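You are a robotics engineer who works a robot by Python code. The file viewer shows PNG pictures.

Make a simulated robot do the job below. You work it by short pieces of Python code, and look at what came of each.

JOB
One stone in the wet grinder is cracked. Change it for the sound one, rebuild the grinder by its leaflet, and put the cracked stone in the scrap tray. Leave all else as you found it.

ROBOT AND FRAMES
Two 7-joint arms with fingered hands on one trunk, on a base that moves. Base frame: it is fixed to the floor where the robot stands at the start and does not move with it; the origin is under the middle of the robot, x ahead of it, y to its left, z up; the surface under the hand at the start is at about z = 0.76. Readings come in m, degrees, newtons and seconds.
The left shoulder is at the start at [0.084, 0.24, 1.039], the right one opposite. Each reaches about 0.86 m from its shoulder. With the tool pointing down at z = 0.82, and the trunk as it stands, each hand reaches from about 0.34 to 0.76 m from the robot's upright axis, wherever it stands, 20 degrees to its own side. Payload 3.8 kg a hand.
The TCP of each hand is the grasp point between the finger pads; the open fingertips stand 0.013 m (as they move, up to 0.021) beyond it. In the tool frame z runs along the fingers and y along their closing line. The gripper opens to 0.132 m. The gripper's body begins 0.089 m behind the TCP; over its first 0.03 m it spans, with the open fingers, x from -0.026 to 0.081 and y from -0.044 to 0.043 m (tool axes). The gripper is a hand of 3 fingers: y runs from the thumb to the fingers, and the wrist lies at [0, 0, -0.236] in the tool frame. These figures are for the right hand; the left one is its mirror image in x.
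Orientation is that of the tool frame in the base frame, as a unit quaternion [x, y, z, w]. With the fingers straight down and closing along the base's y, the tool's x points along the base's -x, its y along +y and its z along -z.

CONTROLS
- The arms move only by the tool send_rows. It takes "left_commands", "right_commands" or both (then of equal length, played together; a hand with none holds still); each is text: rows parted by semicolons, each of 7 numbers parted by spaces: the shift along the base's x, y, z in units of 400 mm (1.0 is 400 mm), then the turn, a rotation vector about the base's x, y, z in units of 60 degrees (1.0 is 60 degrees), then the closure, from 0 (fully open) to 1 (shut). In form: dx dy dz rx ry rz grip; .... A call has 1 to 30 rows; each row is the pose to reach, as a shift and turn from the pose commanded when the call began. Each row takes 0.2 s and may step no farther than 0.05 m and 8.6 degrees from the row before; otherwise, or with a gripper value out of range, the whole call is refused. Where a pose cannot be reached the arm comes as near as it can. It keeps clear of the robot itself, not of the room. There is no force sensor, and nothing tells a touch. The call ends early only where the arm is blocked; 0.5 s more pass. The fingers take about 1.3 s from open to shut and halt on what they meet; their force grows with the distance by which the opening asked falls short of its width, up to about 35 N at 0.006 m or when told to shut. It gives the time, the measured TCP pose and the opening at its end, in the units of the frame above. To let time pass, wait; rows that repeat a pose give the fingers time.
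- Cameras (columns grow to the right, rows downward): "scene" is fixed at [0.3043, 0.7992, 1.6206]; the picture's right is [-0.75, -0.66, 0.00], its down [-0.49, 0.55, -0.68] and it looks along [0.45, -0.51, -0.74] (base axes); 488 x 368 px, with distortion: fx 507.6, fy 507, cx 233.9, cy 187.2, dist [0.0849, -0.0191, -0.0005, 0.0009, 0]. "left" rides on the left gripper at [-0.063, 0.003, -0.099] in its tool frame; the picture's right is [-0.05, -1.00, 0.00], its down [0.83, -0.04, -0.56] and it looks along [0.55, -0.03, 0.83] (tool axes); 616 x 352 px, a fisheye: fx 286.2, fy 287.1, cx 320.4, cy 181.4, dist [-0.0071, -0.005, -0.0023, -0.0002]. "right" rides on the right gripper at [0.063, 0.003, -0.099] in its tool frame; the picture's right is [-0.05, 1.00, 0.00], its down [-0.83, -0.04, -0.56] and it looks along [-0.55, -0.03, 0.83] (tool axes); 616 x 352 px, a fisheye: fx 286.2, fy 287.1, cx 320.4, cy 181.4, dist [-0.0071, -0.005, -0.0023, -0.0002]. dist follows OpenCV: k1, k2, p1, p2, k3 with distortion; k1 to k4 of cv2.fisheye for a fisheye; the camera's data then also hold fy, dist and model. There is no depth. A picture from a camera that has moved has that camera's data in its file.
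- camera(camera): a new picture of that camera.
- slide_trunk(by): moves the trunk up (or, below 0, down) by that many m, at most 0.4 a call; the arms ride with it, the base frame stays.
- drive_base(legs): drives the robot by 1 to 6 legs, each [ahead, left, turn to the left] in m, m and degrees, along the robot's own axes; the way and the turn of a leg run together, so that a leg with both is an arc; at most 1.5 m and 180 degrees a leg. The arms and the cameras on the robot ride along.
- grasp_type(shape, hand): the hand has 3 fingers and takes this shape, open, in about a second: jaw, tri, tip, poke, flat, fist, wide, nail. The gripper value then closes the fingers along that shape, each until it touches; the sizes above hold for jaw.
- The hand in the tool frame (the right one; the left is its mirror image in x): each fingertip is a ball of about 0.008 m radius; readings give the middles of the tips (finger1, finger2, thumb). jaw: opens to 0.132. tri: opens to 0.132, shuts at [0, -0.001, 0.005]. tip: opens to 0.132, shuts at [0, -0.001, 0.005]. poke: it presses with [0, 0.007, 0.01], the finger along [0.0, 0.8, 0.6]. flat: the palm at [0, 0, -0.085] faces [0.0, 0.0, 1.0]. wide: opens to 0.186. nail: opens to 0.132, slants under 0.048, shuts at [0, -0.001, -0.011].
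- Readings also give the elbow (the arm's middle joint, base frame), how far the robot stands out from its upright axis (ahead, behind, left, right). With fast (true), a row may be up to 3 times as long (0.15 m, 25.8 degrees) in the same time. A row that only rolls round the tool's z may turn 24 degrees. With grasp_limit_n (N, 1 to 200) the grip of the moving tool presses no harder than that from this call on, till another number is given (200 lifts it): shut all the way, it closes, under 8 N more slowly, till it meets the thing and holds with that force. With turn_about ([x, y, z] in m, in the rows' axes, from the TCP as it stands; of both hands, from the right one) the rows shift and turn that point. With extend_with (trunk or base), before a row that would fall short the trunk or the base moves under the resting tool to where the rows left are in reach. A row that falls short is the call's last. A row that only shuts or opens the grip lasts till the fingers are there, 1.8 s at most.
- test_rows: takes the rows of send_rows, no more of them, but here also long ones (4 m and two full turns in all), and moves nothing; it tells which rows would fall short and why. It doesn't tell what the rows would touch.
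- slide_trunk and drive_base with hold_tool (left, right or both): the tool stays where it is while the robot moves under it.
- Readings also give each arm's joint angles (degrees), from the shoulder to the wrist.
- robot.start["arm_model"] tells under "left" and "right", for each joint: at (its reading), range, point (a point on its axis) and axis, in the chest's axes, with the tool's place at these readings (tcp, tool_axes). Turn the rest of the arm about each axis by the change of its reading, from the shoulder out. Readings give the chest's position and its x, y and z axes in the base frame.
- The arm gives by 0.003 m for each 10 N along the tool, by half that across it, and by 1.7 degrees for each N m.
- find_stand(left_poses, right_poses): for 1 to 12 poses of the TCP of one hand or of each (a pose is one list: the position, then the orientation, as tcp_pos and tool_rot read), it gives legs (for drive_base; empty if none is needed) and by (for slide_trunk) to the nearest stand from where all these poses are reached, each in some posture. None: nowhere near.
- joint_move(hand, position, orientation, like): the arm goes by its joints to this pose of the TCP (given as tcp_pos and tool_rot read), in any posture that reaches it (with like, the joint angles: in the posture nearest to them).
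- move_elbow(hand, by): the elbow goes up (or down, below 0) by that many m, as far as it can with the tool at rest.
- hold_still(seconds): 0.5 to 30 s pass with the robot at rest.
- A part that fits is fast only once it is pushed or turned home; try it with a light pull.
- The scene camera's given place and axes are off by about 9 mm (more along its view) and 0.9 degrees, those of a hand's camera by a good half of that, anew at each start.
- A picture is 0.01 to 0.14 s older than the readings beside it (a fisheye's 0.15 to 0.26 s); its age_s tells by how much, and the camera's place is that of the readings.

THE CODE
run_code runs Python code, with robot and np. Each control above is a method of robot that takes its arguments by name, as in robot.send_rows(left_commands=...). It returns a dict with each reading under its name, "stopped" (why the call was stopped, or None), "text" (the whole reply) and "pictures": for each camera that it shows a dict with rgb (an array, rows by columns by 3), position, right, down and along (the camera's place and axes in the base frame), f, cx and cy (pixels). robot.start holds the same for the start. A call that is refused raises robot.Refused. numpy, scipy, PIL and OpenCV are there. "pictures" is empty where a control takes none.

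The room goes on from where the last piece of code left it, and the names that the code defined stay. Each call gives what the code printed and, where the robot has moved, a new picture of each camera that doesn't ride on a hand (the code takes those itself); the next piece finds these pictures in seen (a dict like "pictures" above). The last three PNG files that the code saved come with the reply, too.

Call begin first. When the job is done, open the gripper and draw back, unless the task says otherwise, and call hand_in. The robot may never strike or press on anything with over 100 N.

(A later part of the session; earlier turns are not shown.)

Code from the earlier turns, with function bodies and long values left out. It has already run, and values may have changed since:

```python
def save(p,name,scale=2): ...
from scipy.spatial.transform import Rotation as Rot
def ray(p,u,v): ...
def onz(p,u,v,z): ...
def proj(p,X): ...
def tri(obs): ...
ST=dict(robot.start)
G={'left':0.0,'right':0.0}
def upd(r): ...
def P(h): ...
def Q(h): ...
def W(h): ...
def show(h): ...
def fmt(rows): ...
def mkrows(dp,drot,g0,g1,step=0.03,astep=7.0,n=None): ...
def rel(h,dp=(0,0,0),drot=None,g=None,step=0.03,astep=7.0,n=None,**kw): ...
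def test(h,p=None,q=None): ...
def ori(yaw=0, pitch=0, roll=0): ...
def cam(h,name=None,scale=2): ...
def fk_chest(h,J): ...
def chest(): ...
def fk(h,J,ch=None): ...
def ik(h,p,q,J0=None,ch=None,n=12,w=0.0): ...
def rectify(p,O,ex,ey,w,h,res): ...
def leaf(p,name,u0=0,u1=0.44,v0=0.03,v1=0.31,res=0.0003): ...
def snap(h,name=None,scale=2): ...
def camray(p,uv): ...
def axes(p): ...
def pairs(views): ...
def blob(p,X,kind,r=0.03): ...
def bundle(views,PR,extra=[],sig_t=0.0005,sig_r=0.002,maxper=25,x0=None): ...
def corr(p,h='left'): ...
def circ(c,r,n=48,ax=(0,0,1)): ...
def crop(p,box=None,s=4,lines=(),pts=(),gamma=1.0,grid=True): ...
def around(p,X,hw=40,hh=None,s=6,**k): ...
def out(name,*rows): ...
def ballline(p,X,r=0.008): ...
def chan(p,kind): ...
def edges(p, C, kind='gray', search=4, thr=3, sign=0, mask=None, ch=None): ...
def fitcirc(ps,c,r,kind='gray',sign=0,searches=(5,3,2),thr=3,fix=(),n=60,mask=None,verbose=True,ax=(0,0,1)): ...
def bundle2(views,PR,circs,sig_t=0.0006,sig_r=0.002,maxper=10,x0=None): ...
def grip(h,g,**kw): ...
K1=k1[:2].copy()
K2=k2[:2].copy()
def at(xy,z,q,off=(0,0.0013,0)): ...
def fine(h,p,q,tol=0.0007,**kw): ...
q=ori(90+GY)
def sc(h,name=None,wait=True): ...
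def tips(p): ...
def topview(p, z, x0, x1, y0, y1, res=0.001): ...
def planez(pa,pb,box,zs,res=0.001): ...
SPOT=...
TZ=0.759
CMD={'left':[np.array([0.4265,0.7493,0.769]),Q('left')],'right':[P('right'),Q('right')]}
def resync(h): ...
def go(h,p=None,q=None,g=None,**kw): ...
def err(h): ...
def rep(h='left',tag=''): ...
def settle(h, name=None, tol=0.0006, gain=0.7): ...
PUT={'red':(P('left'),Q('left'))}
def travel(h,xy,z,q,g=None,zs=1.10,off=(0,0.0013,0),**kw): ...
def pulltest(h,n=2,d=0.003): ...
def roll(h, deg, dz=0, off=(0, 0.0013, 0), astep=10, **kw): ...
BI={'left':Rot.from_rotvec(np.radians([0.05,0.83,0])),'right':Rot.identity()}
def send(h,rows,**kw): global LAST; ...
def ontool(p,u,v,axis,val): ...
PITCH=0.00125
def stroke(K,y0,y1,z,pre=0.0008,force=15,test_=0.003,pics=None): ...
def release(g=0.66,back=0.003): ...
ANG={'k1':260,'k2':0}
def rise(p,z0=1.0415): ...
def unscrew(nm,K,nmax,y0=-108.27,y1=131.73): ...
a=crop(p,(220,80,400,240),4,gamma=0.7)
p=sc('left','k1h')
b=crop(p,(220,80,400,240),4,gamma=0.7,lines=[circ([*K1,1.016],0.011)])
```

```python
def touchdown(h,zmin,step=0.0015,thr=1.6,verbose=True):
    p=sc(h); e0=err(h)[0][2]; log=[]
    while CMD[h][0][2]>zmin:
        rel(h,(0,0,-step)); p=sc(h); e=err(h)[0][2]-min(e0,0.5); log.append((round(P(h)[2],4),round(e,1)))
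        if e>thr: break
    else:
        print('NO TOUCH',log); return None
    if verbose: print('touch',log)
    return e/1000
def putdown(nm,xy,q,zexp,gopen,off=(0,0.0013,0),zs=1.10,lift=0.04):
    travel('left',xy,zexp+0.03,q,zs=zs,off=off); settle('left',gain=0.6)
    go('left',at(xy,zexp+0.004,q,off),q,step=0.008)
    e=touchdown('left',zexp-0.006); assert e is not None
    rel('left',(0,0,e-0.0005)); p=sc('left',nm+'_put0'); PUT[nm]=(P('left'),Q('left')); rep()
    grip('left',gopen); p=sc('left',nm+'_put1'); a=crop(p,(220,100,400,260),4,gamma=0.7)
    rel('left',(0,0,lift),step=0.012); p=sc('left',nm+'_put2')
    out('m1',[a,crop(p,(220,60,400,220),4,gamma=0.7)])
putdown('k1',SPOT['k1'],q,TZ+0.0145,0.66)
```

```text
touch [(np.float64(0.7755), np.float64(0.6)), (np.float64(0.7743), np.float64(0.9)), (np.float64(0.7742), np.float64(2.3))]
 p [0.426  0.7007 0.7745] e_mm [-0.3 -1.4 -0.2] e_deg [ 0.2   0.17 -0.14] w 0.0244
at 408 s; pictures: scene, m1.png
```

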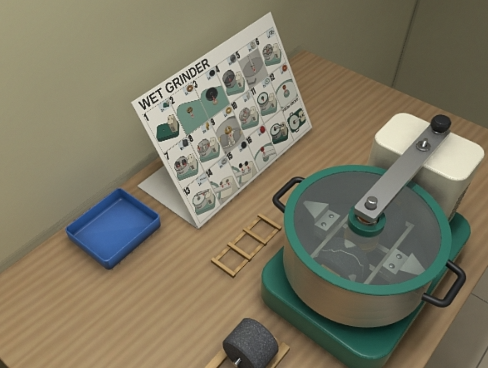

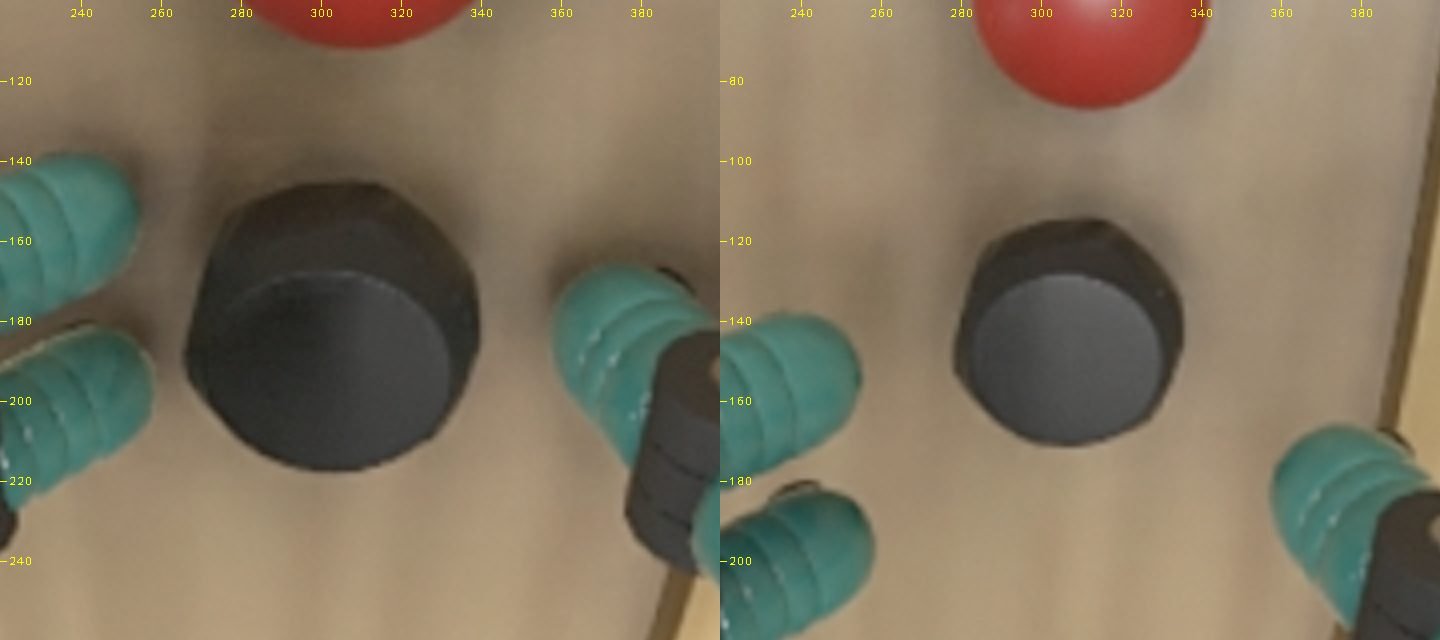

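```python
travel('left',K2,1.075,q,g=0.66); p=settle('left','k2a',gain=0.6); show('left')
out('m2',crop(p,(220,40,400,220),5,gamma=0.7,lines=[circ([*K2,1.0415],0.0122),circ([*K1,1.0205],0.0115),circ([*K1,1.032],0.004)]))
unscrew('k2',K2,1,y0=-88.27)
unscrew('k2',K2,2)
```

```text
left t=418.4 p=[0.4831 0.0692 1.0741] x=[ 0.03  -1.    -0.001] y=[-0.999 -0.03   0.012] z=[-0.012  0.001 -1.   ] w=0.0453 J=[107.0, 22.2, -67.7, 79.4, -79.8, 97.8, 82.6] elb=[0.4103, 0.3534, 1.2672] stop=None
turned e0=[ 0.8 -1.2 -1. ] w0=0.0264 p [0.4829 0.0697 1.036 ] e_mm [ 0.4 -0.5 -0. ] e_deg [-0.29  1.07 -0.17] w 0.0247
   pull p [0.4824 0.0707 1.0371] e_mm [-0.1  0.5 -3. ] e_deg [-0.15  1.27 -0.21] w 0.0247
k2 220.0 moved 1.1
turned e0=[-1.5  0.6 -0.4] w0=0.0238 p [0.4835 0.0692 1.0369] e_mm [ 1. -1.  0.] e_deg [-0.23  1.15  0.2 ] w 0.0242
   pull p [0.4834 0.0695 1.037 ] e_mm [ 0.9 -0.7 -3.8] e_deg [-0.    1.23 -0.04] w 0.0244
k2 460.0 moved 0.1
turned e0=[ 1.3 -0.   0.6] w0=0.0265 p [0.4839 0.0694 1.0377] e_mm [ 1.4 -0.9 -0. ] e_deg [-0.39  1.07  0.11] w 0.0245
   pull p [0.4839 0.0686 1.0388] e_mm [ 1.4 -1.7 -2.9] e_deg [-0.34  1.09  0.12] w 0.0245
k2 700.0 moved 1.1
at 476 s; pictures: scene, m2.png, m1.png
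```

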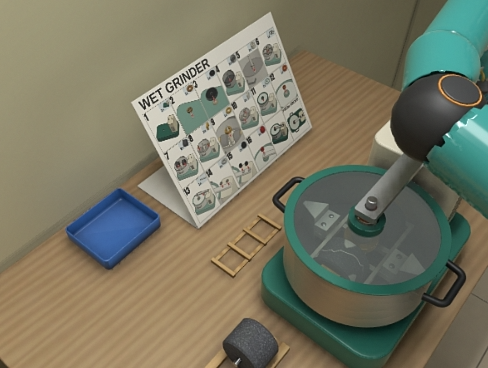

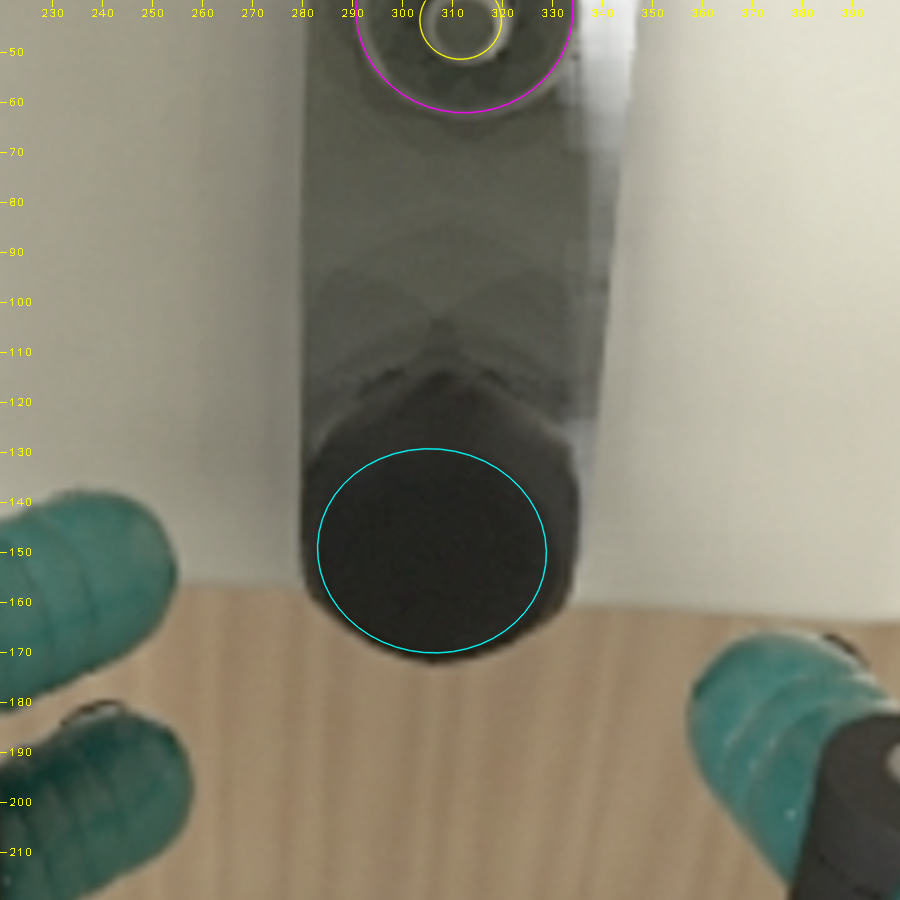

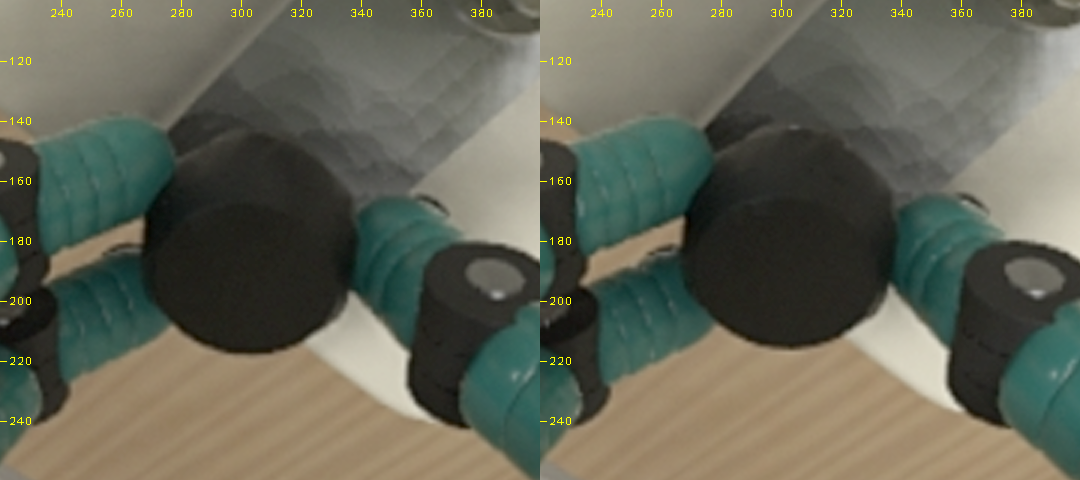

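```python
def yawof(R): 
    y=R.apply([0,1,0]); return np.degrees(np.arctan2(-y[0],y[1]))
def spin(h,d,learn=True):
    if learn: sc(h); e0=err(h)[1][:2]
    n=int(np.ceil(abs(d)/120))
    for i in range(n): rel(h,drot=Rot.from_euler('z',d/n,degrees=True),astep=20)
    if learn and abs(d)>100:
        sc(h); e1=err(h)[1][:2]; Rz=Rot.from_euler('z',d,degrees=True).as_matrix()[:2,:2]
        b=np.linalg.solve(np.eye(2)-Rz,e1-Rz@e0); BI[h]=Rot.from_rotvec(np.radians([*(-0.8*b),0]))*BI[h]; print('bias',np.degrees(BI[h].as_rotvec()).round(2))
def stroke(K,y0,y1,z,pre=0.0008,force=15,test_=0.003,pics=None):
    qa=ori(y0); c=CMD['left'][0]
    go('left',[c[0],c[1],max(c[2],z+0.022)],step=0.012)
    spin('left',y0-yawof(CMD['left'][1]))
    go('left',at(K,z+0.014,qa),qa); settle('left',gain=0.6)
    go('left',at(K,z,qa),qa,step=0.01); p=sc('left'); e0=err('left')
    grip('left',1.0,grasp_limit_n=force); w0=W('left')
    rel('left',(0,0,pre))
    roll('left',y1-y0,dz=PITCH*(y1-y0)/360,astep=8.2); p=sc('left'); rep(tag='turned e0=%s %s w0=%s'%(e0[0].round(1),e0[1].round(1),w0))
    if pics is not None: pics.append(crop(p,(220,100,400,260),3,gamma=0.7))
    z1=P('left')[2]
    if test_: rel('left',(0,0,test_)); p=sc('left'); rep(tag='   pull')
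    return P('left')[2]-z1
unscrew('k2',K2,5)
```

```text
bias [-0.07  0.24 -0.  ]
turned e0=[ 0.1  0.2 -0.7] [-0.1  0.   0.1] w0=0.024 p [0.4832 0.0694 1.0375] e_mm [ 0.7 -0.8 -1.1] e_deg [-0.07  0.15 -0.3 ] w 0.024
   pull p [0.4828 0.0703 1.0391] e_mm [ 0.3  0.1 -3.5] e_deg [-0.09  0.09 -0.41] w 0.0224
k2 940.0 moved 1.6
bias [ 0.1  0.1 -0. ]
turned e0=[0.7 0.4 0.2] [-0.2  0.4  0. ] w0=0.0242 p [0.4833 0.0691 1.0387] e_mm [ 0.8 -1.1 -0.7] e_deg [ 0.09  0.32 -0.19] w 0.0246
   pull p [0.4839 0.0691 1.0391] e_mm [ 1.4 -1.1 -4.3] e_deg [ 0.15  0.25 -0.17] w 0.0242
k2 1180.0 moved 0.4
bias [ 0.   -0.05 -0.  ]
turned e0=[-0.5 -0.3  1.1] [ 0.   0.2 -0.1] w0=0.0237 p [0.483  0.0699 1.041 ] e_mm [ 0.5 -0.3  0.8] e_deg [ 0.06  0.29 -0.24] w 0.0235
   pull p [0.4825 0.0706 1.0409] e_mm [-0.   0.4 -3.3] e_deg [ 0.21  0.17 -0.25] w 0.0237
k2 1420.0 moved -0.1
bias [-0.11  0.06 -0.  ]
turned e0=[ 0.7 -0.5 -0. ] [ 0.  -0.  -0.1] w0=0.0263 p [0.4837 0.0704 1.041 ] e_mm [ 1.2  0.2 -0. ] e_deg [-0.32 -0.23  0.25] w 0.0263
   pull p [0.4837 0.0702 1.0447] e_mm [ 1.2 -0.  -0.4] e_deg [-0.34 -0.22  0.2 ] w 0.0263
k2 1660.0 moved 3.7
FREE?
at 556 s; pictures: scene, m1.png
```

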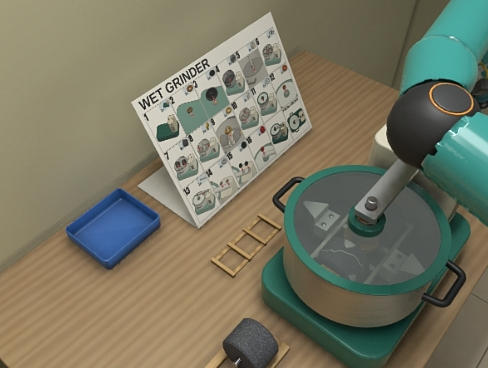

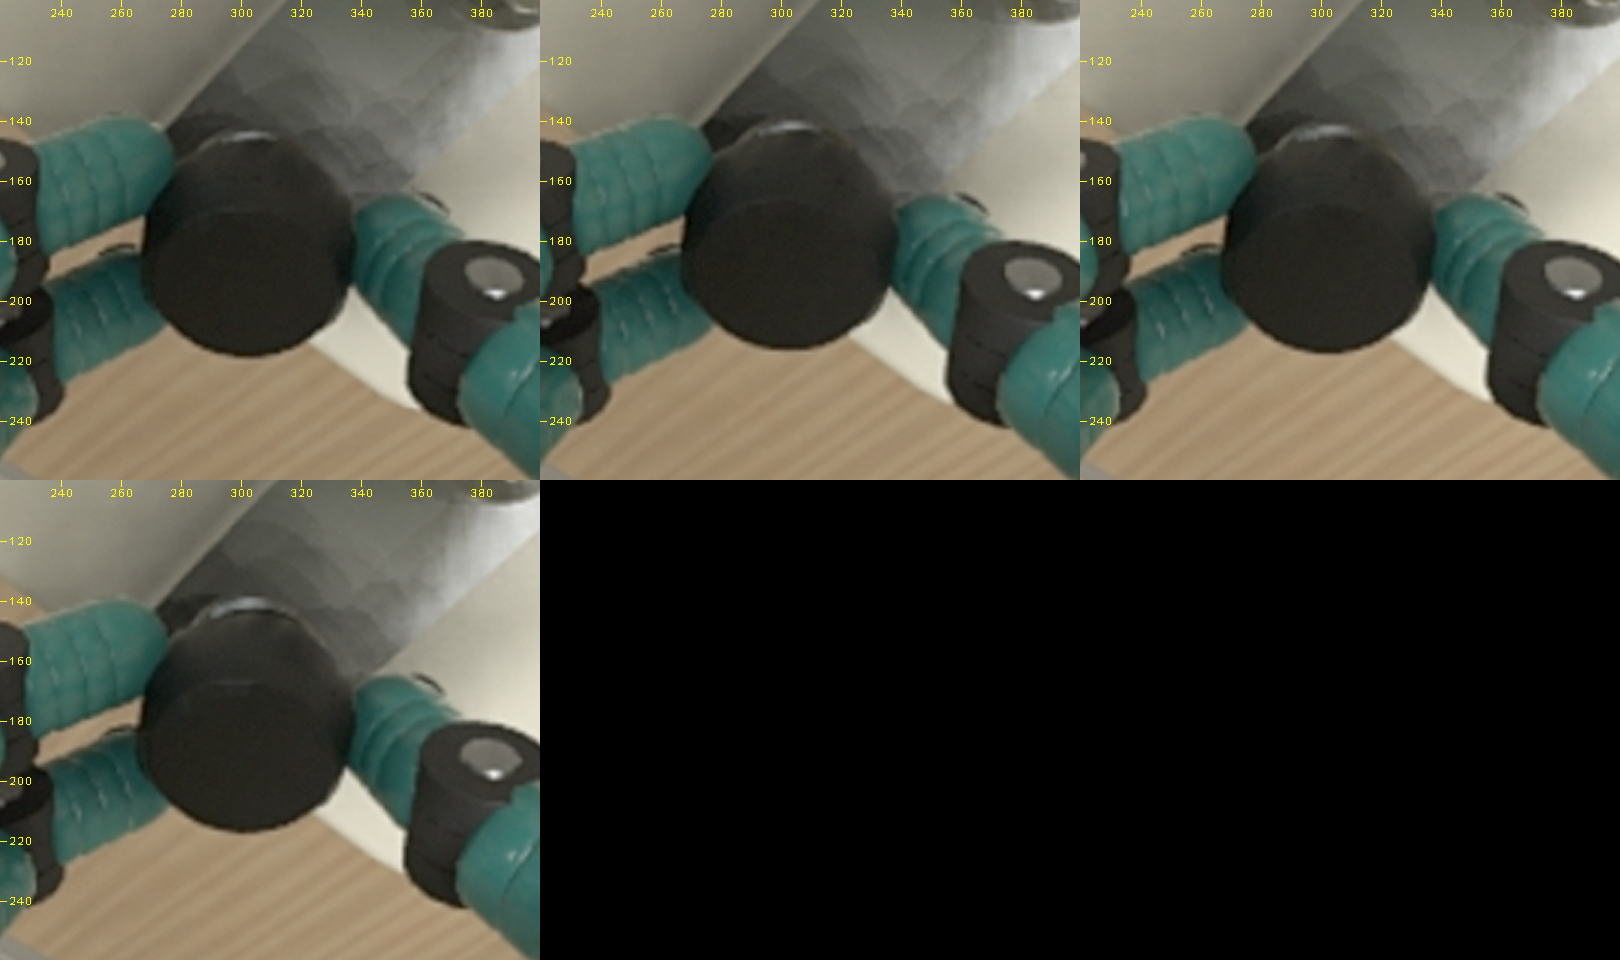

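```python
BI['left']=Rot.identity()
rel('left',(0,0,0.004)); p=sc('left'); rep()
assert err('left')[0][2]>-2
rel('left',(0,0,0.012),step=0.004); rel('left',(0,0,0.025),step=0.012); p=sc('left','k2h'); rep()
out('m2',crop(p,(200,20,440,240),4,gamma=0.7))
putdown('k2',SPOT['k2'],q,TZ+0.015,0.66)
```

```text
p [0.4827 0.0707 1.0498] e_mm [0.2 0.5 0.7] e_deg [-0.27 -0.12 -0.16] w 0.026
 p [0.4827 0.07   1.0859] e_mm [ 0.2 -0.2 -0.1] e_deg [-0.25 -0.19 -0.13] w 0.026
touch [(np.float64(0.7764), np.float64(-0.1)), (np.float64(0.7749), np.float64(-0.1)), (np.float64(0.7744), np.float64(0.9)), (np.float64(0.7745), np.float64(2.4))]
 p [0.4253 0.6535 0.7748] e_mm [-1.  -0.6  0.9] e_deg [-0.11  0.   -0.05] w 0.026
at 579 s; pictures: scene, m2.png, m1.png
```

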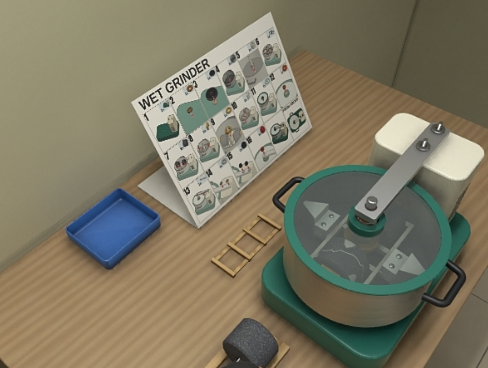

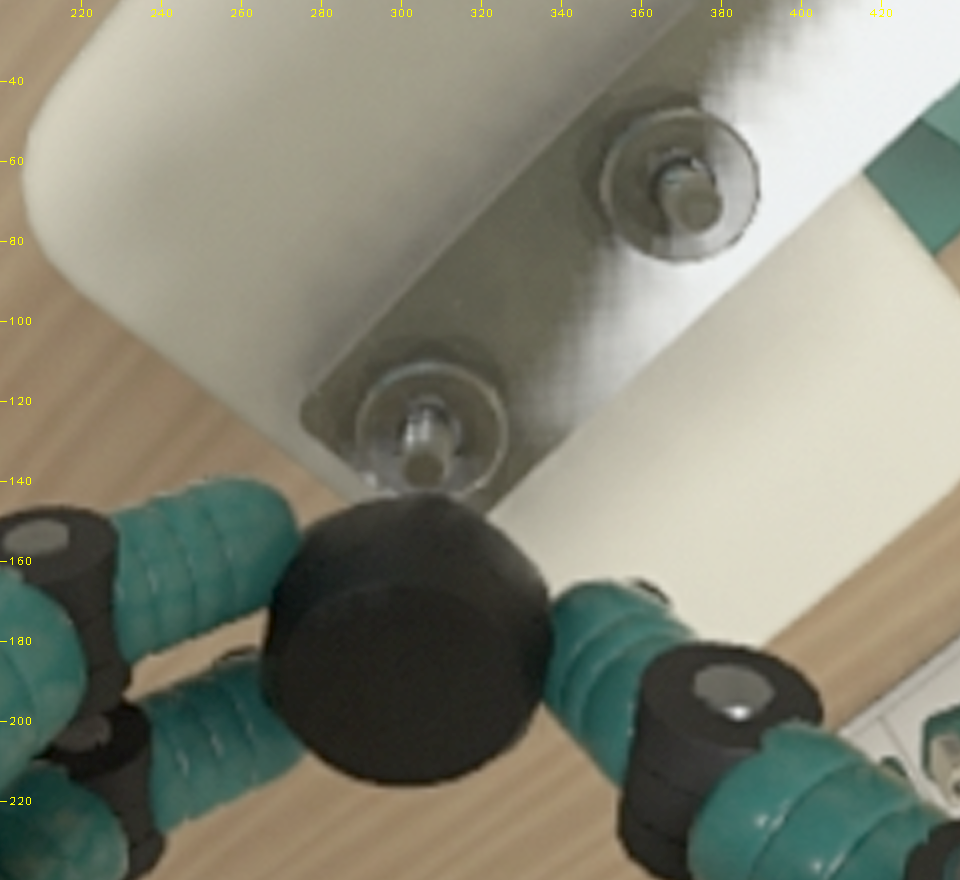

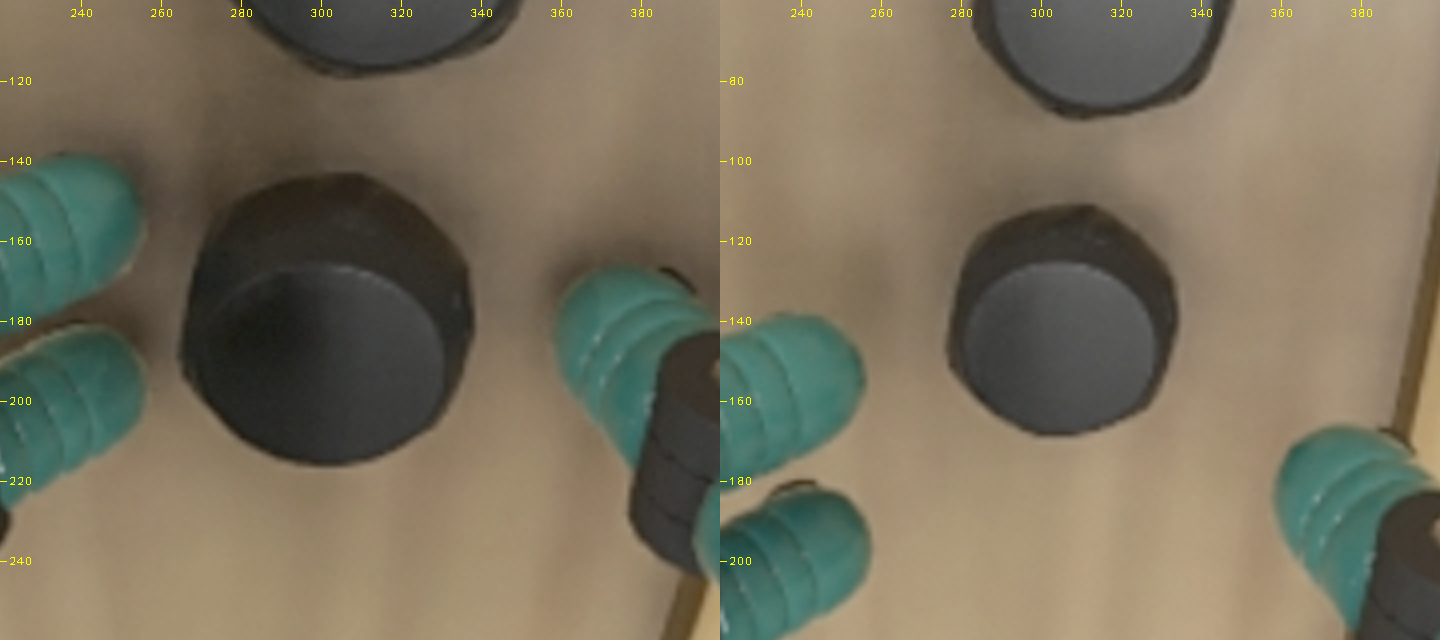

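```python
travel('left',(0.48,0.10),1.06,q,g=0.3); settle('left',gain=0.6)
WV=[]
for pos,qq in [((0.48,0.105,1.055),ori(90)),((0.455,0.097,1.06),Rot.from_euler('y',-22,degrees=True)*ori(150)),((0.48,0.12,1.06),Rot.from_euler('x',-25,degrees=True)*ori(90)),((0.49,0.097,1.055),ori(0)),((0.48,0.08,1.055),ori(-80))]:
    go('left',pos,qq,astep=7); WV.append(sc('left'))
def wl(z0=1.016,z1=1.021,zs=1.033,r=0.0118): return [circ([*K,z],rr) for K in (K1,K2) for z,rr in ((z0,r),(z1,r),(zs,0.004))]
out('m1',[around(WV[i],[*K1,1.022],32,s=7,gamma=0.7,lines=wl()) for i in (0,1,2)],[around(WV[i],[*K1,1.022],32,s=7,gamma=0.7,lines=wl()) for i in (3,4)])
out('m2',[around(WV[i],[*K1,1.022],32,s=7,gamma=0.7) for i in (0,1,2)],[around(WV[i],[*K2,1.022],32,s=7,gamma=0.7) for i in (0,1,3)])
```

```text
at 601 s; pictures: scene, m1.png, m2.png
```

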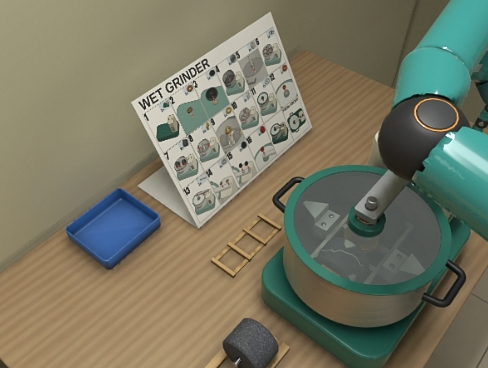

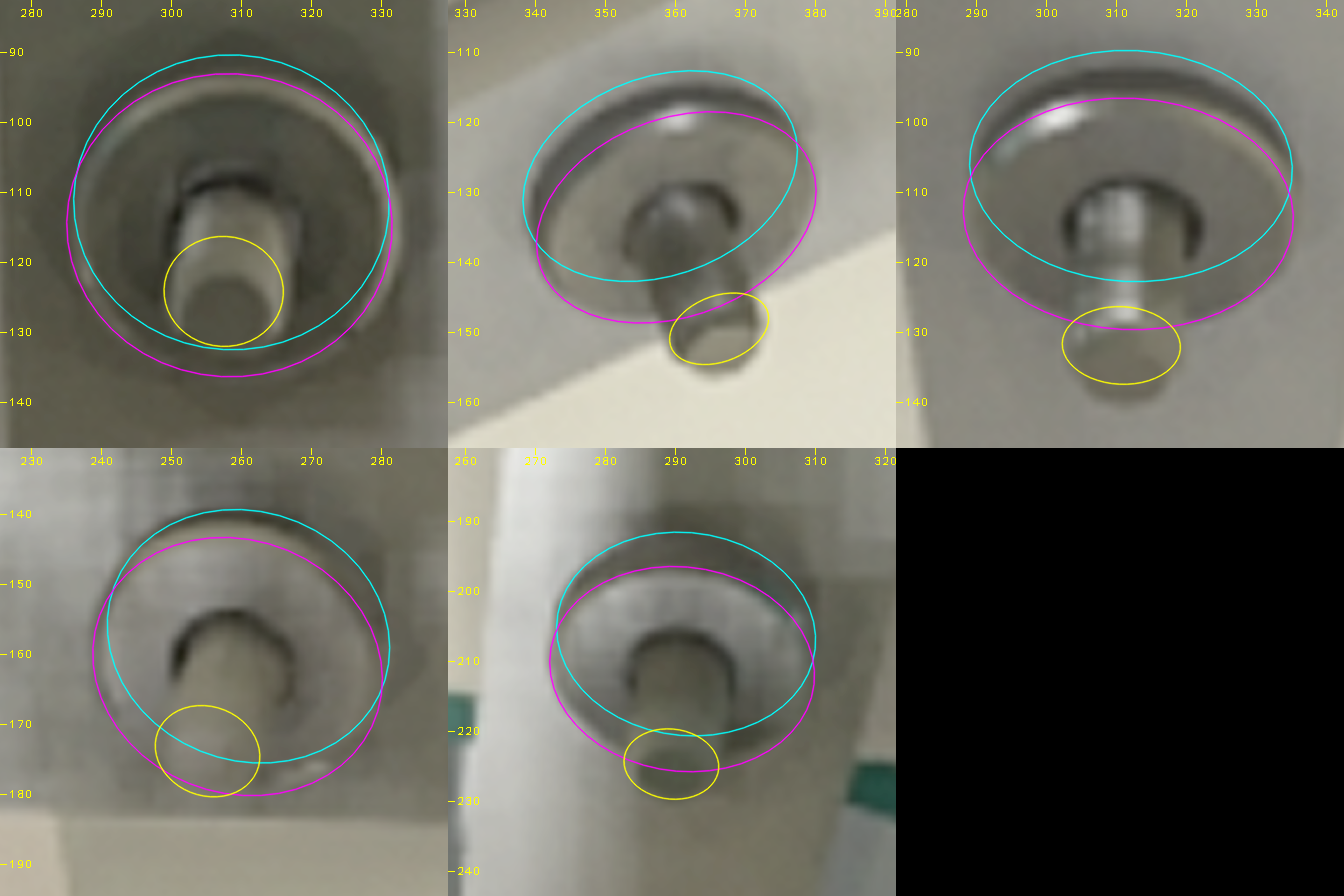

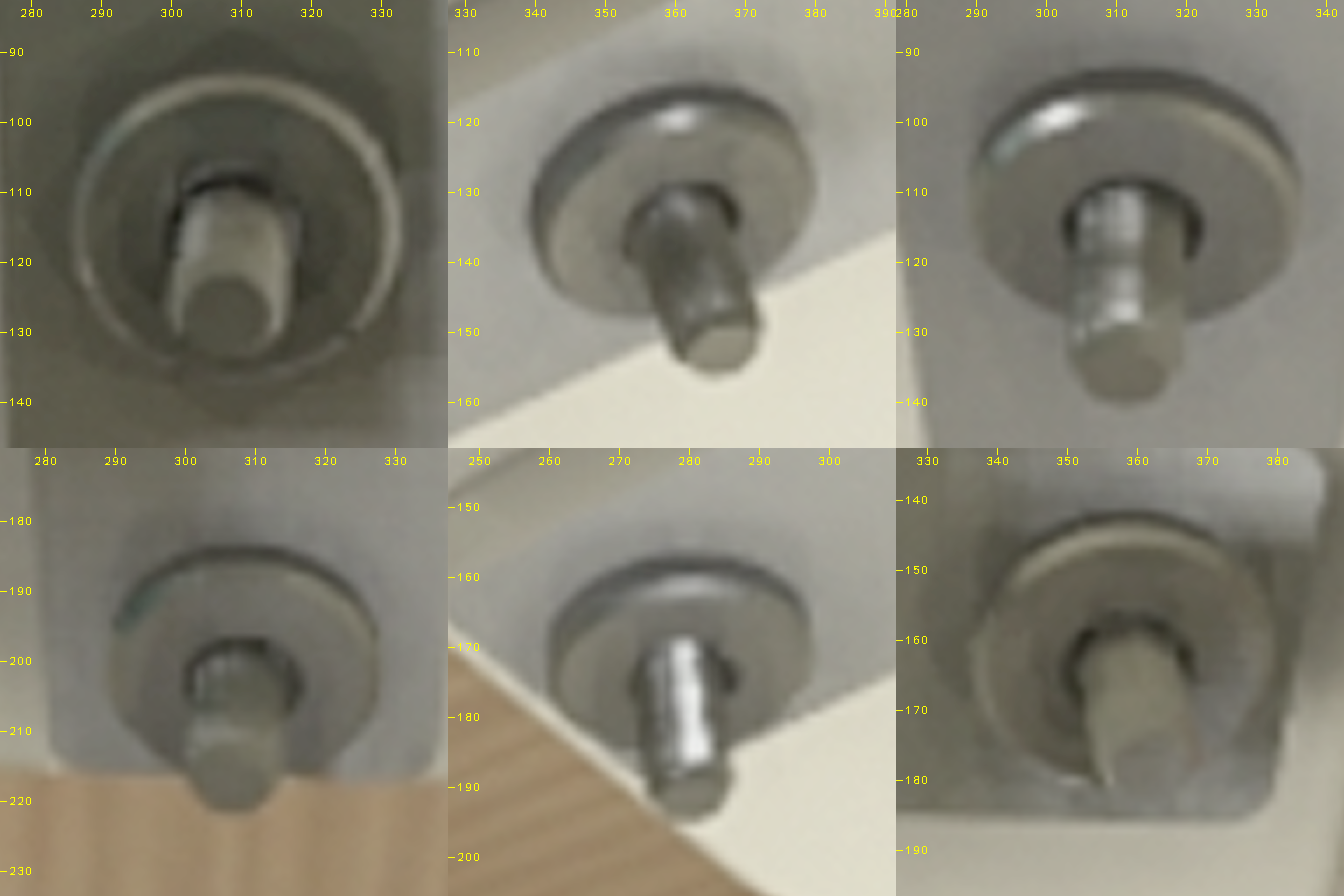

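```python
go('left',(0.48,0.12,1.07),ori(10),astep=8); go('left',at((0.478,0.185),1.05,q),q,g=0.87,astep=8); settle('left',gain=0.6)
go('left',at((0.478,0.185),1.034,q),q,step=0.008)
e=touchdown('left',1.022,step=0.001,thr=1.8); print(ST['left_fingertips'],W('left'))
rel('left',(0,0,0.025),step=0.01)
```

```text
touch [(np.float64(1.0314), np.float64(-1.4)), (np.float64(1.0316), np.float64(-0.2)), (np.float64(1.0317), np.float64(0.9)), (np.float64(1.0299), np.float64(0.1)), (np.float64(1.0291), np.float64(0.3)), (np.float64(1.0293), np.float64(1.5)), (np.float64(1.0296), np.float64(2.8))]
[[-0.0123, 0.017, 0.0047], [0.0115, 0.0162, 0.0053], [0.0008, -0.0169, 0.0042]] 0.0167
at 617 s; pictures: scene
```

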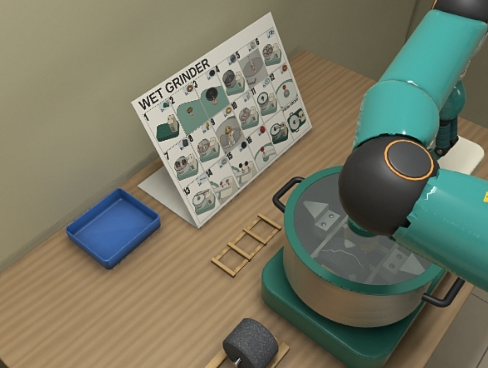

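```python
K1=np.array([0.4801,0.1241]); K2=np.array([0.4818,0.0692]); WOFF=(0,0.002,0)
def wl(z0=1.0165,z1=1.021,zs=1.0355,r=0.012): return [circ([*K,z],rr) for K in (K1,K2) for z,rr in ((z1,r),(zs,0.003))]
go('left',at(K1,1.055,q,WOFF),q,g=0.76); settle('left',gain=0.6)
go('left',at(K1,1.036,q,WOFF),q,step=0.008); p=settle('left',gain=0.6); rep()
go('left',at(K1,1.0292,q,WOFF),q,step=0.004); p=sc('left'); rep(); a=crop(p,(240,110,380,230),5,gamma=0.7,lines=wl())
grip('left',1.0,grasp_limit_n=5); p=sc('left'); rep(); print(p['ft']); b=crop(p,(240,110,380,230),5,gamma=0.7)
rel('left',(0,0,0.007),step=0.004); p=sc('left'); rep(); print(p['ft']); c=crop(p,(240,110,380,230),5,gamma=0.7)
out('m1',[a,b],[c])
```

```text
p [0.4817 0.1248 1.0372] e_mm [-0.4  0.6  1.2] e_deg [-0.16 -0.16  0.25] w 0.0315
 p [0.4815 0.1249 1.0293] e_mm [-0.6  0.7  0.1] e_deg [-0.17 -0.13  0.11] w 0.0315
 p [0.4813 0.1249 1.0294] e_mm [-0.8  0.8  0.2] e_deg [-0.12 -0.07  0.11] w 0.0186
[[-0.0116, 0.0199, 0.0045], [0.0121, 0.0201, 0.0051], [-0.0001, -0.0152, 0.0041]]
 p [0.4825 0.125  1.0375] e_mm [0.4 0.9 1.3] e_deg [-0.17 -0.15  0.23] w 0.0078
[[-0.0121, 0.0115, 0.0038], [0.011, 0.0108, 0.0038], [0.0, -0.0093, 0.0027]]
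at 627 s; pictures: scene, m1.png
```

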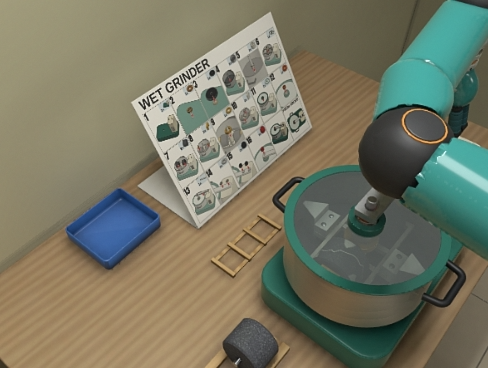

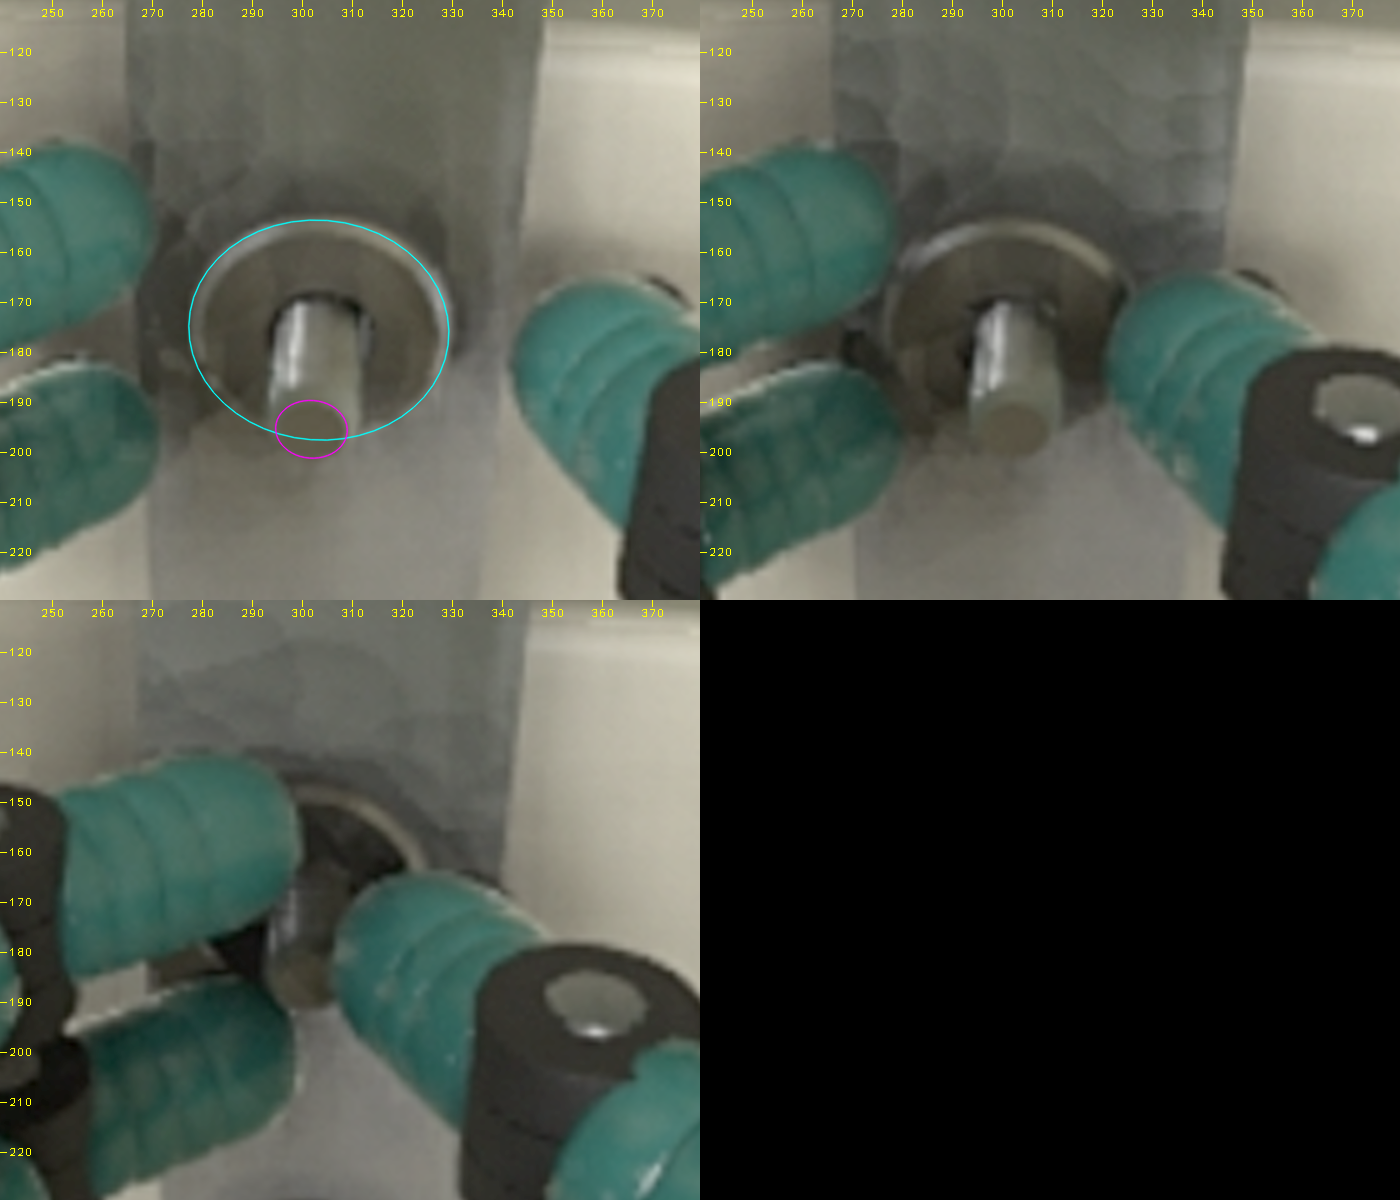

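```python
grip('left',0.75); rel('left',(0,0,0.035),step=0.012)
upd(robot.grasp_type(shape='nail',hand='left')); G['left']=0
ims=[]
for g in (0.74,0.84):
    grip('left',g,grasp_limit_n=5); p=sc('left','nail%d'%(g*100)); print(W('left'),p['ft']); ims.append(crop(p,(220,130,400,240),7,gamma=0.7,lines=[ballline(p,t) for t in tips(p)]))
out('m1',ims[0],ims[1])
```

```text
0.0339 [[-0.0122, 0.0254, -0.0114], [0.0122, 0.0247, -0.0107], [-0.0004, -0.0263, -0.012]]
0.0208 [[-0.0122, 0.019, -0.0109], [0.0118, 0.0189, -0.0104], [0.0004, -0.0196, -0.012]]
at 636 s; pictures: scene, m1.png
```

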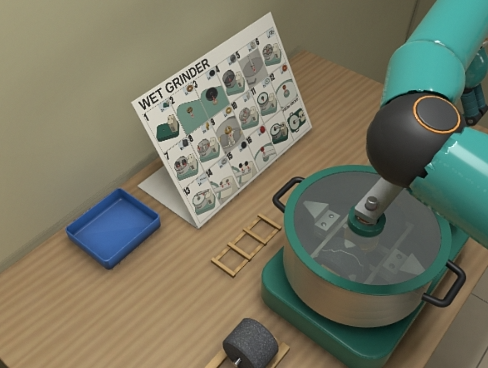

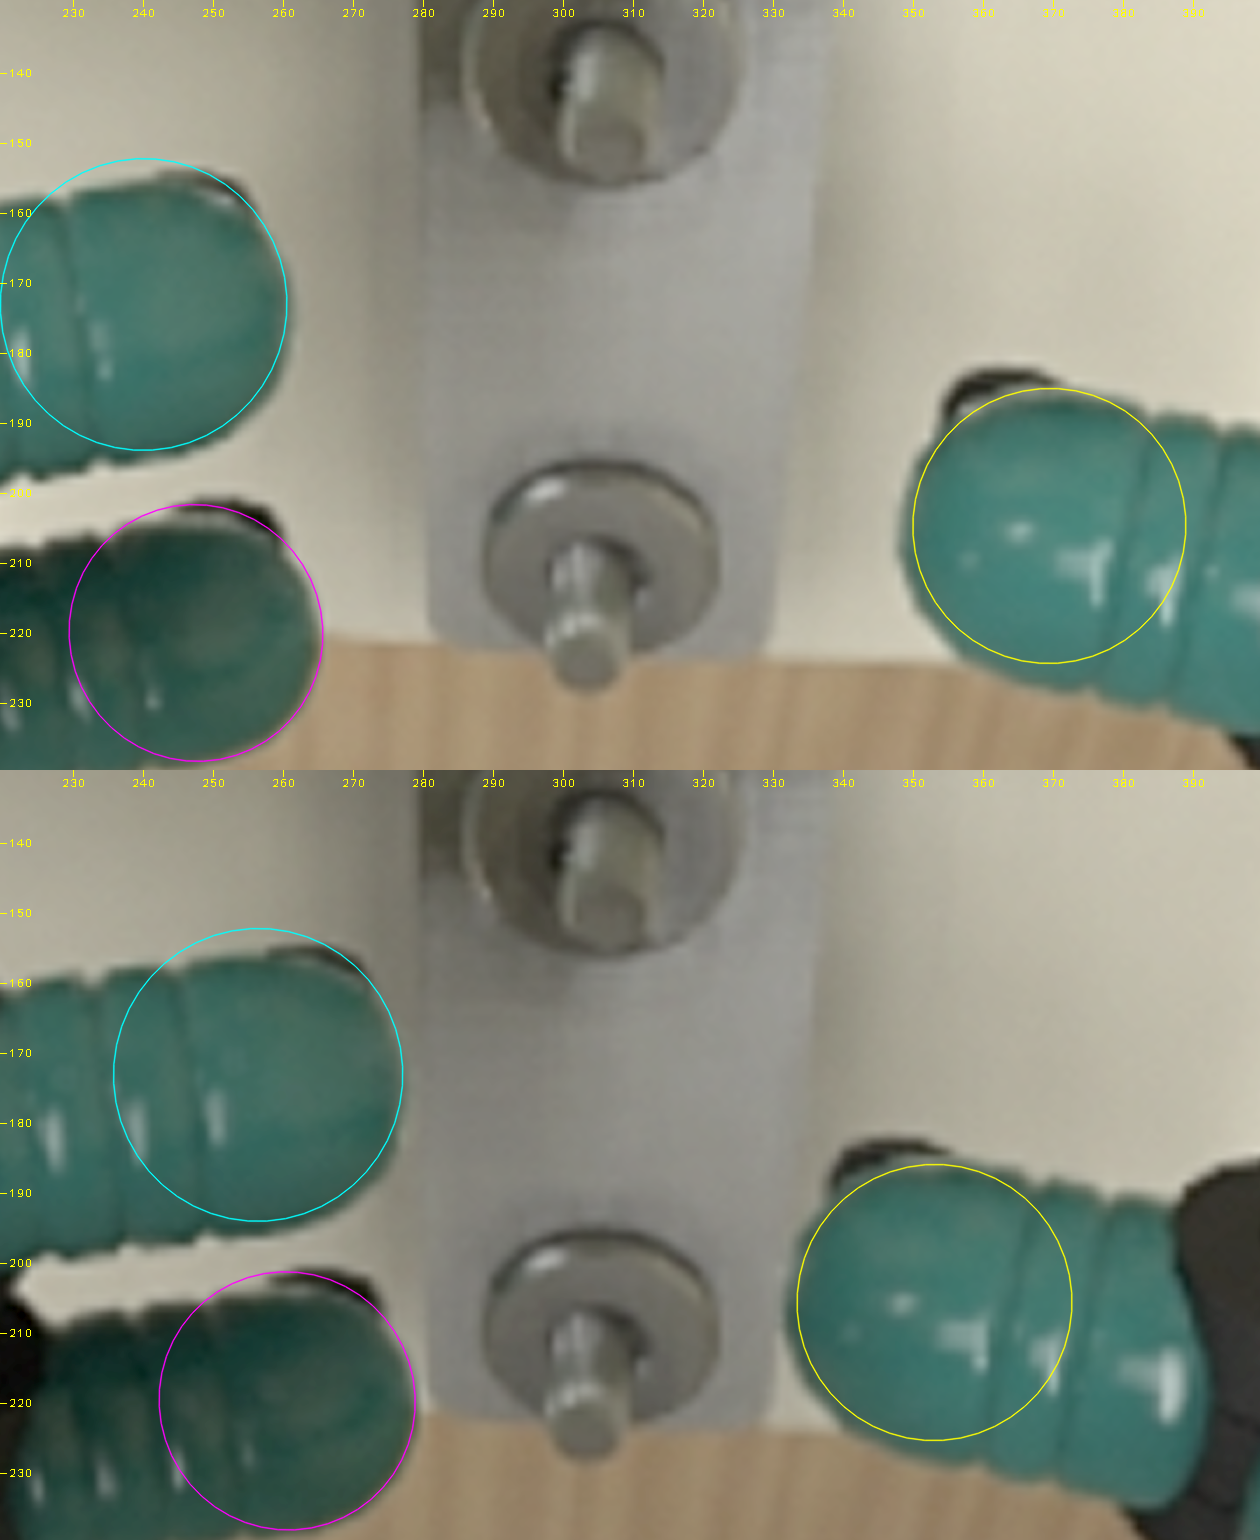

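```python
grip('left',0.825); 
go('left',at(K1,1.036,q,WOFF),q,step=0.01); p=settle('left',gain=0.6); rep()
go('left',at(K1,1.021,q,WOFF),q,step=0.006); p=sc('left'); rep(); a=crop(p,(240,120,380,240),5,gamma=0.7,lines=wl())
e=touchdown('left',1.009,step=0.001,thr=1.3); p=sc('left'); rep(); print(p['ft']); b=crop(p,(240,120,380,240),5,gamma=0.7,lines=wl())
out('m1',[a,b])
```

```text
p [0.4812 0.1247 1.036 ] e_mm [-0.9  0.6  0. ] e_deg [-0.09 -0.14  0.16] w 0.022
 p [0.4815 0.1242 1.0213] e_mm [-0.6  0.1  0.3] e_deg [-0.11 -0.2   0.15] w 0.022
touch [(np.float64(1.0199), np.float64(-0.5)), (np.float64(1.0183), np.float64(-1.1)), (np.float64(1.0178), np.float64(-0.6)), (np.float64(1.0161), np.float64(-1.3)), (np.float64(1.016), np.float64(-0.4)), (np.float64(1.0141), np.float64(-1.3)), (np.float64(1.0142), np.float64(-0.2)), (np.float64(1.0141), np.float64(0.7)), (np.float64(1.0128), np.float64(0.4)), (np.float64(1.0124), np.float64(1.0)), (np.float64(1.0123), np.float64(2.0))]
 p [0.4815 0.1241 1.0124] e_mm [-0.6 -0.1  2.4] e_deg [0.07 0.24 0.11] w 0.0233
[[-0.0126, 0.0193, -0.0109], [0.0119, 0.0192, -0.0114], [0.0004, -0.0196, -0.012]]
at 651 s; pictures: scene, m1.png
```

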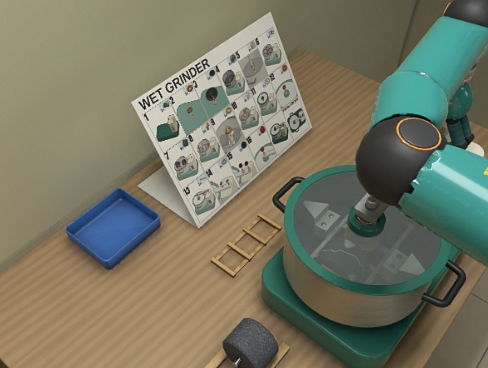

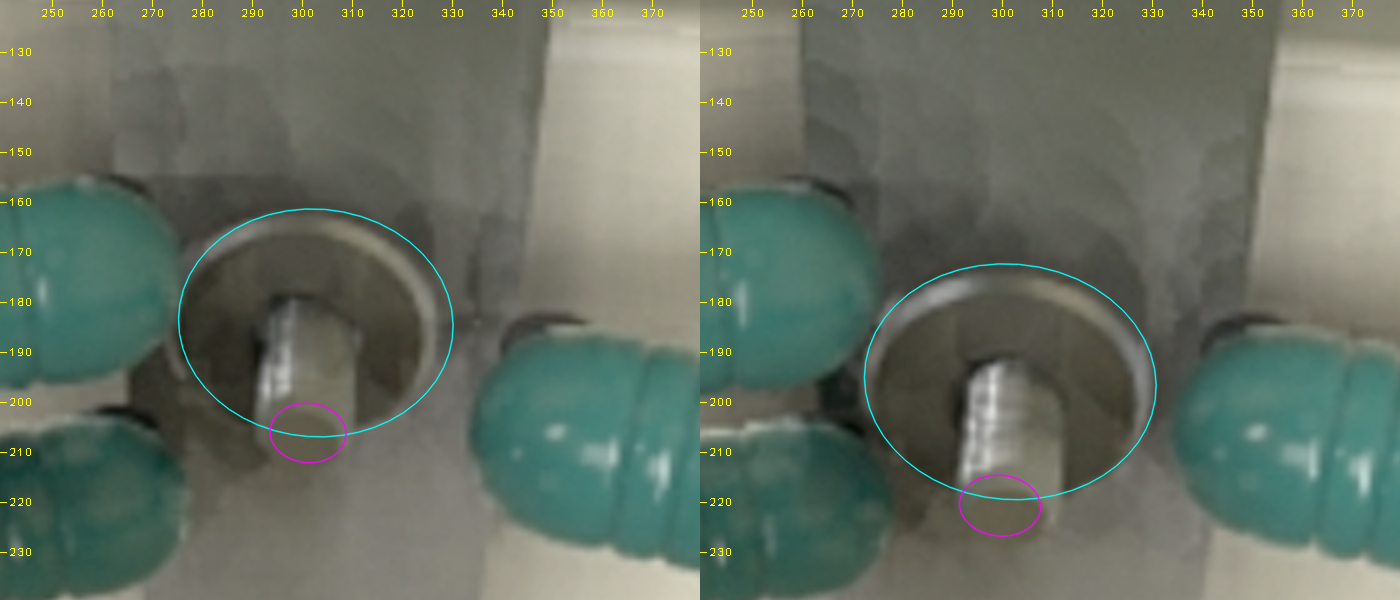

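```python
rel('left',(0,0,0.0027)); p=sc('left'); rep()
grip('left',1.0,grasp_limit_n=5); p=sc('left'); rep(); print(p['ft']); b=crop(p,(240,120,380,240),5,gamma=0.7)
rel('left',(0,0,0.007),step=0.004); p=sc('left'); rep(); print(p['ft']); c=crop(p,(240,120,380,240),5,gamma=0.7)
out('m1',[b,c])
```

```text
p [0.4805 0.1243 1.0134] e_mm [-1.6  0.1  0.7] e_deg [0.2  0.18 0.18] w 0.0234
 p [0.4806 0.1243 1.0131] e_mm [-1.5  0.2  0.4] e_deg [0.25 0.11 0.26] w 0.0139
[[-0.0114, 0.0133, -0.0109], [0.012, 0.0152, -0.0095], [0.0006, -0.018, -0.0114]]
 p [0.4812 0.1248 1.0192] e_mm [-0.9  0.6 -0.5] e_deg [0.26 0.1  0.12] w 0.0135
[[-0.012, 0.0136, -0.0116], [0.0119, 0.0145, -0.0102], [0.0007, -0.0167, -0.0119]]
at 655 s; pictures: scene, m1.png
```

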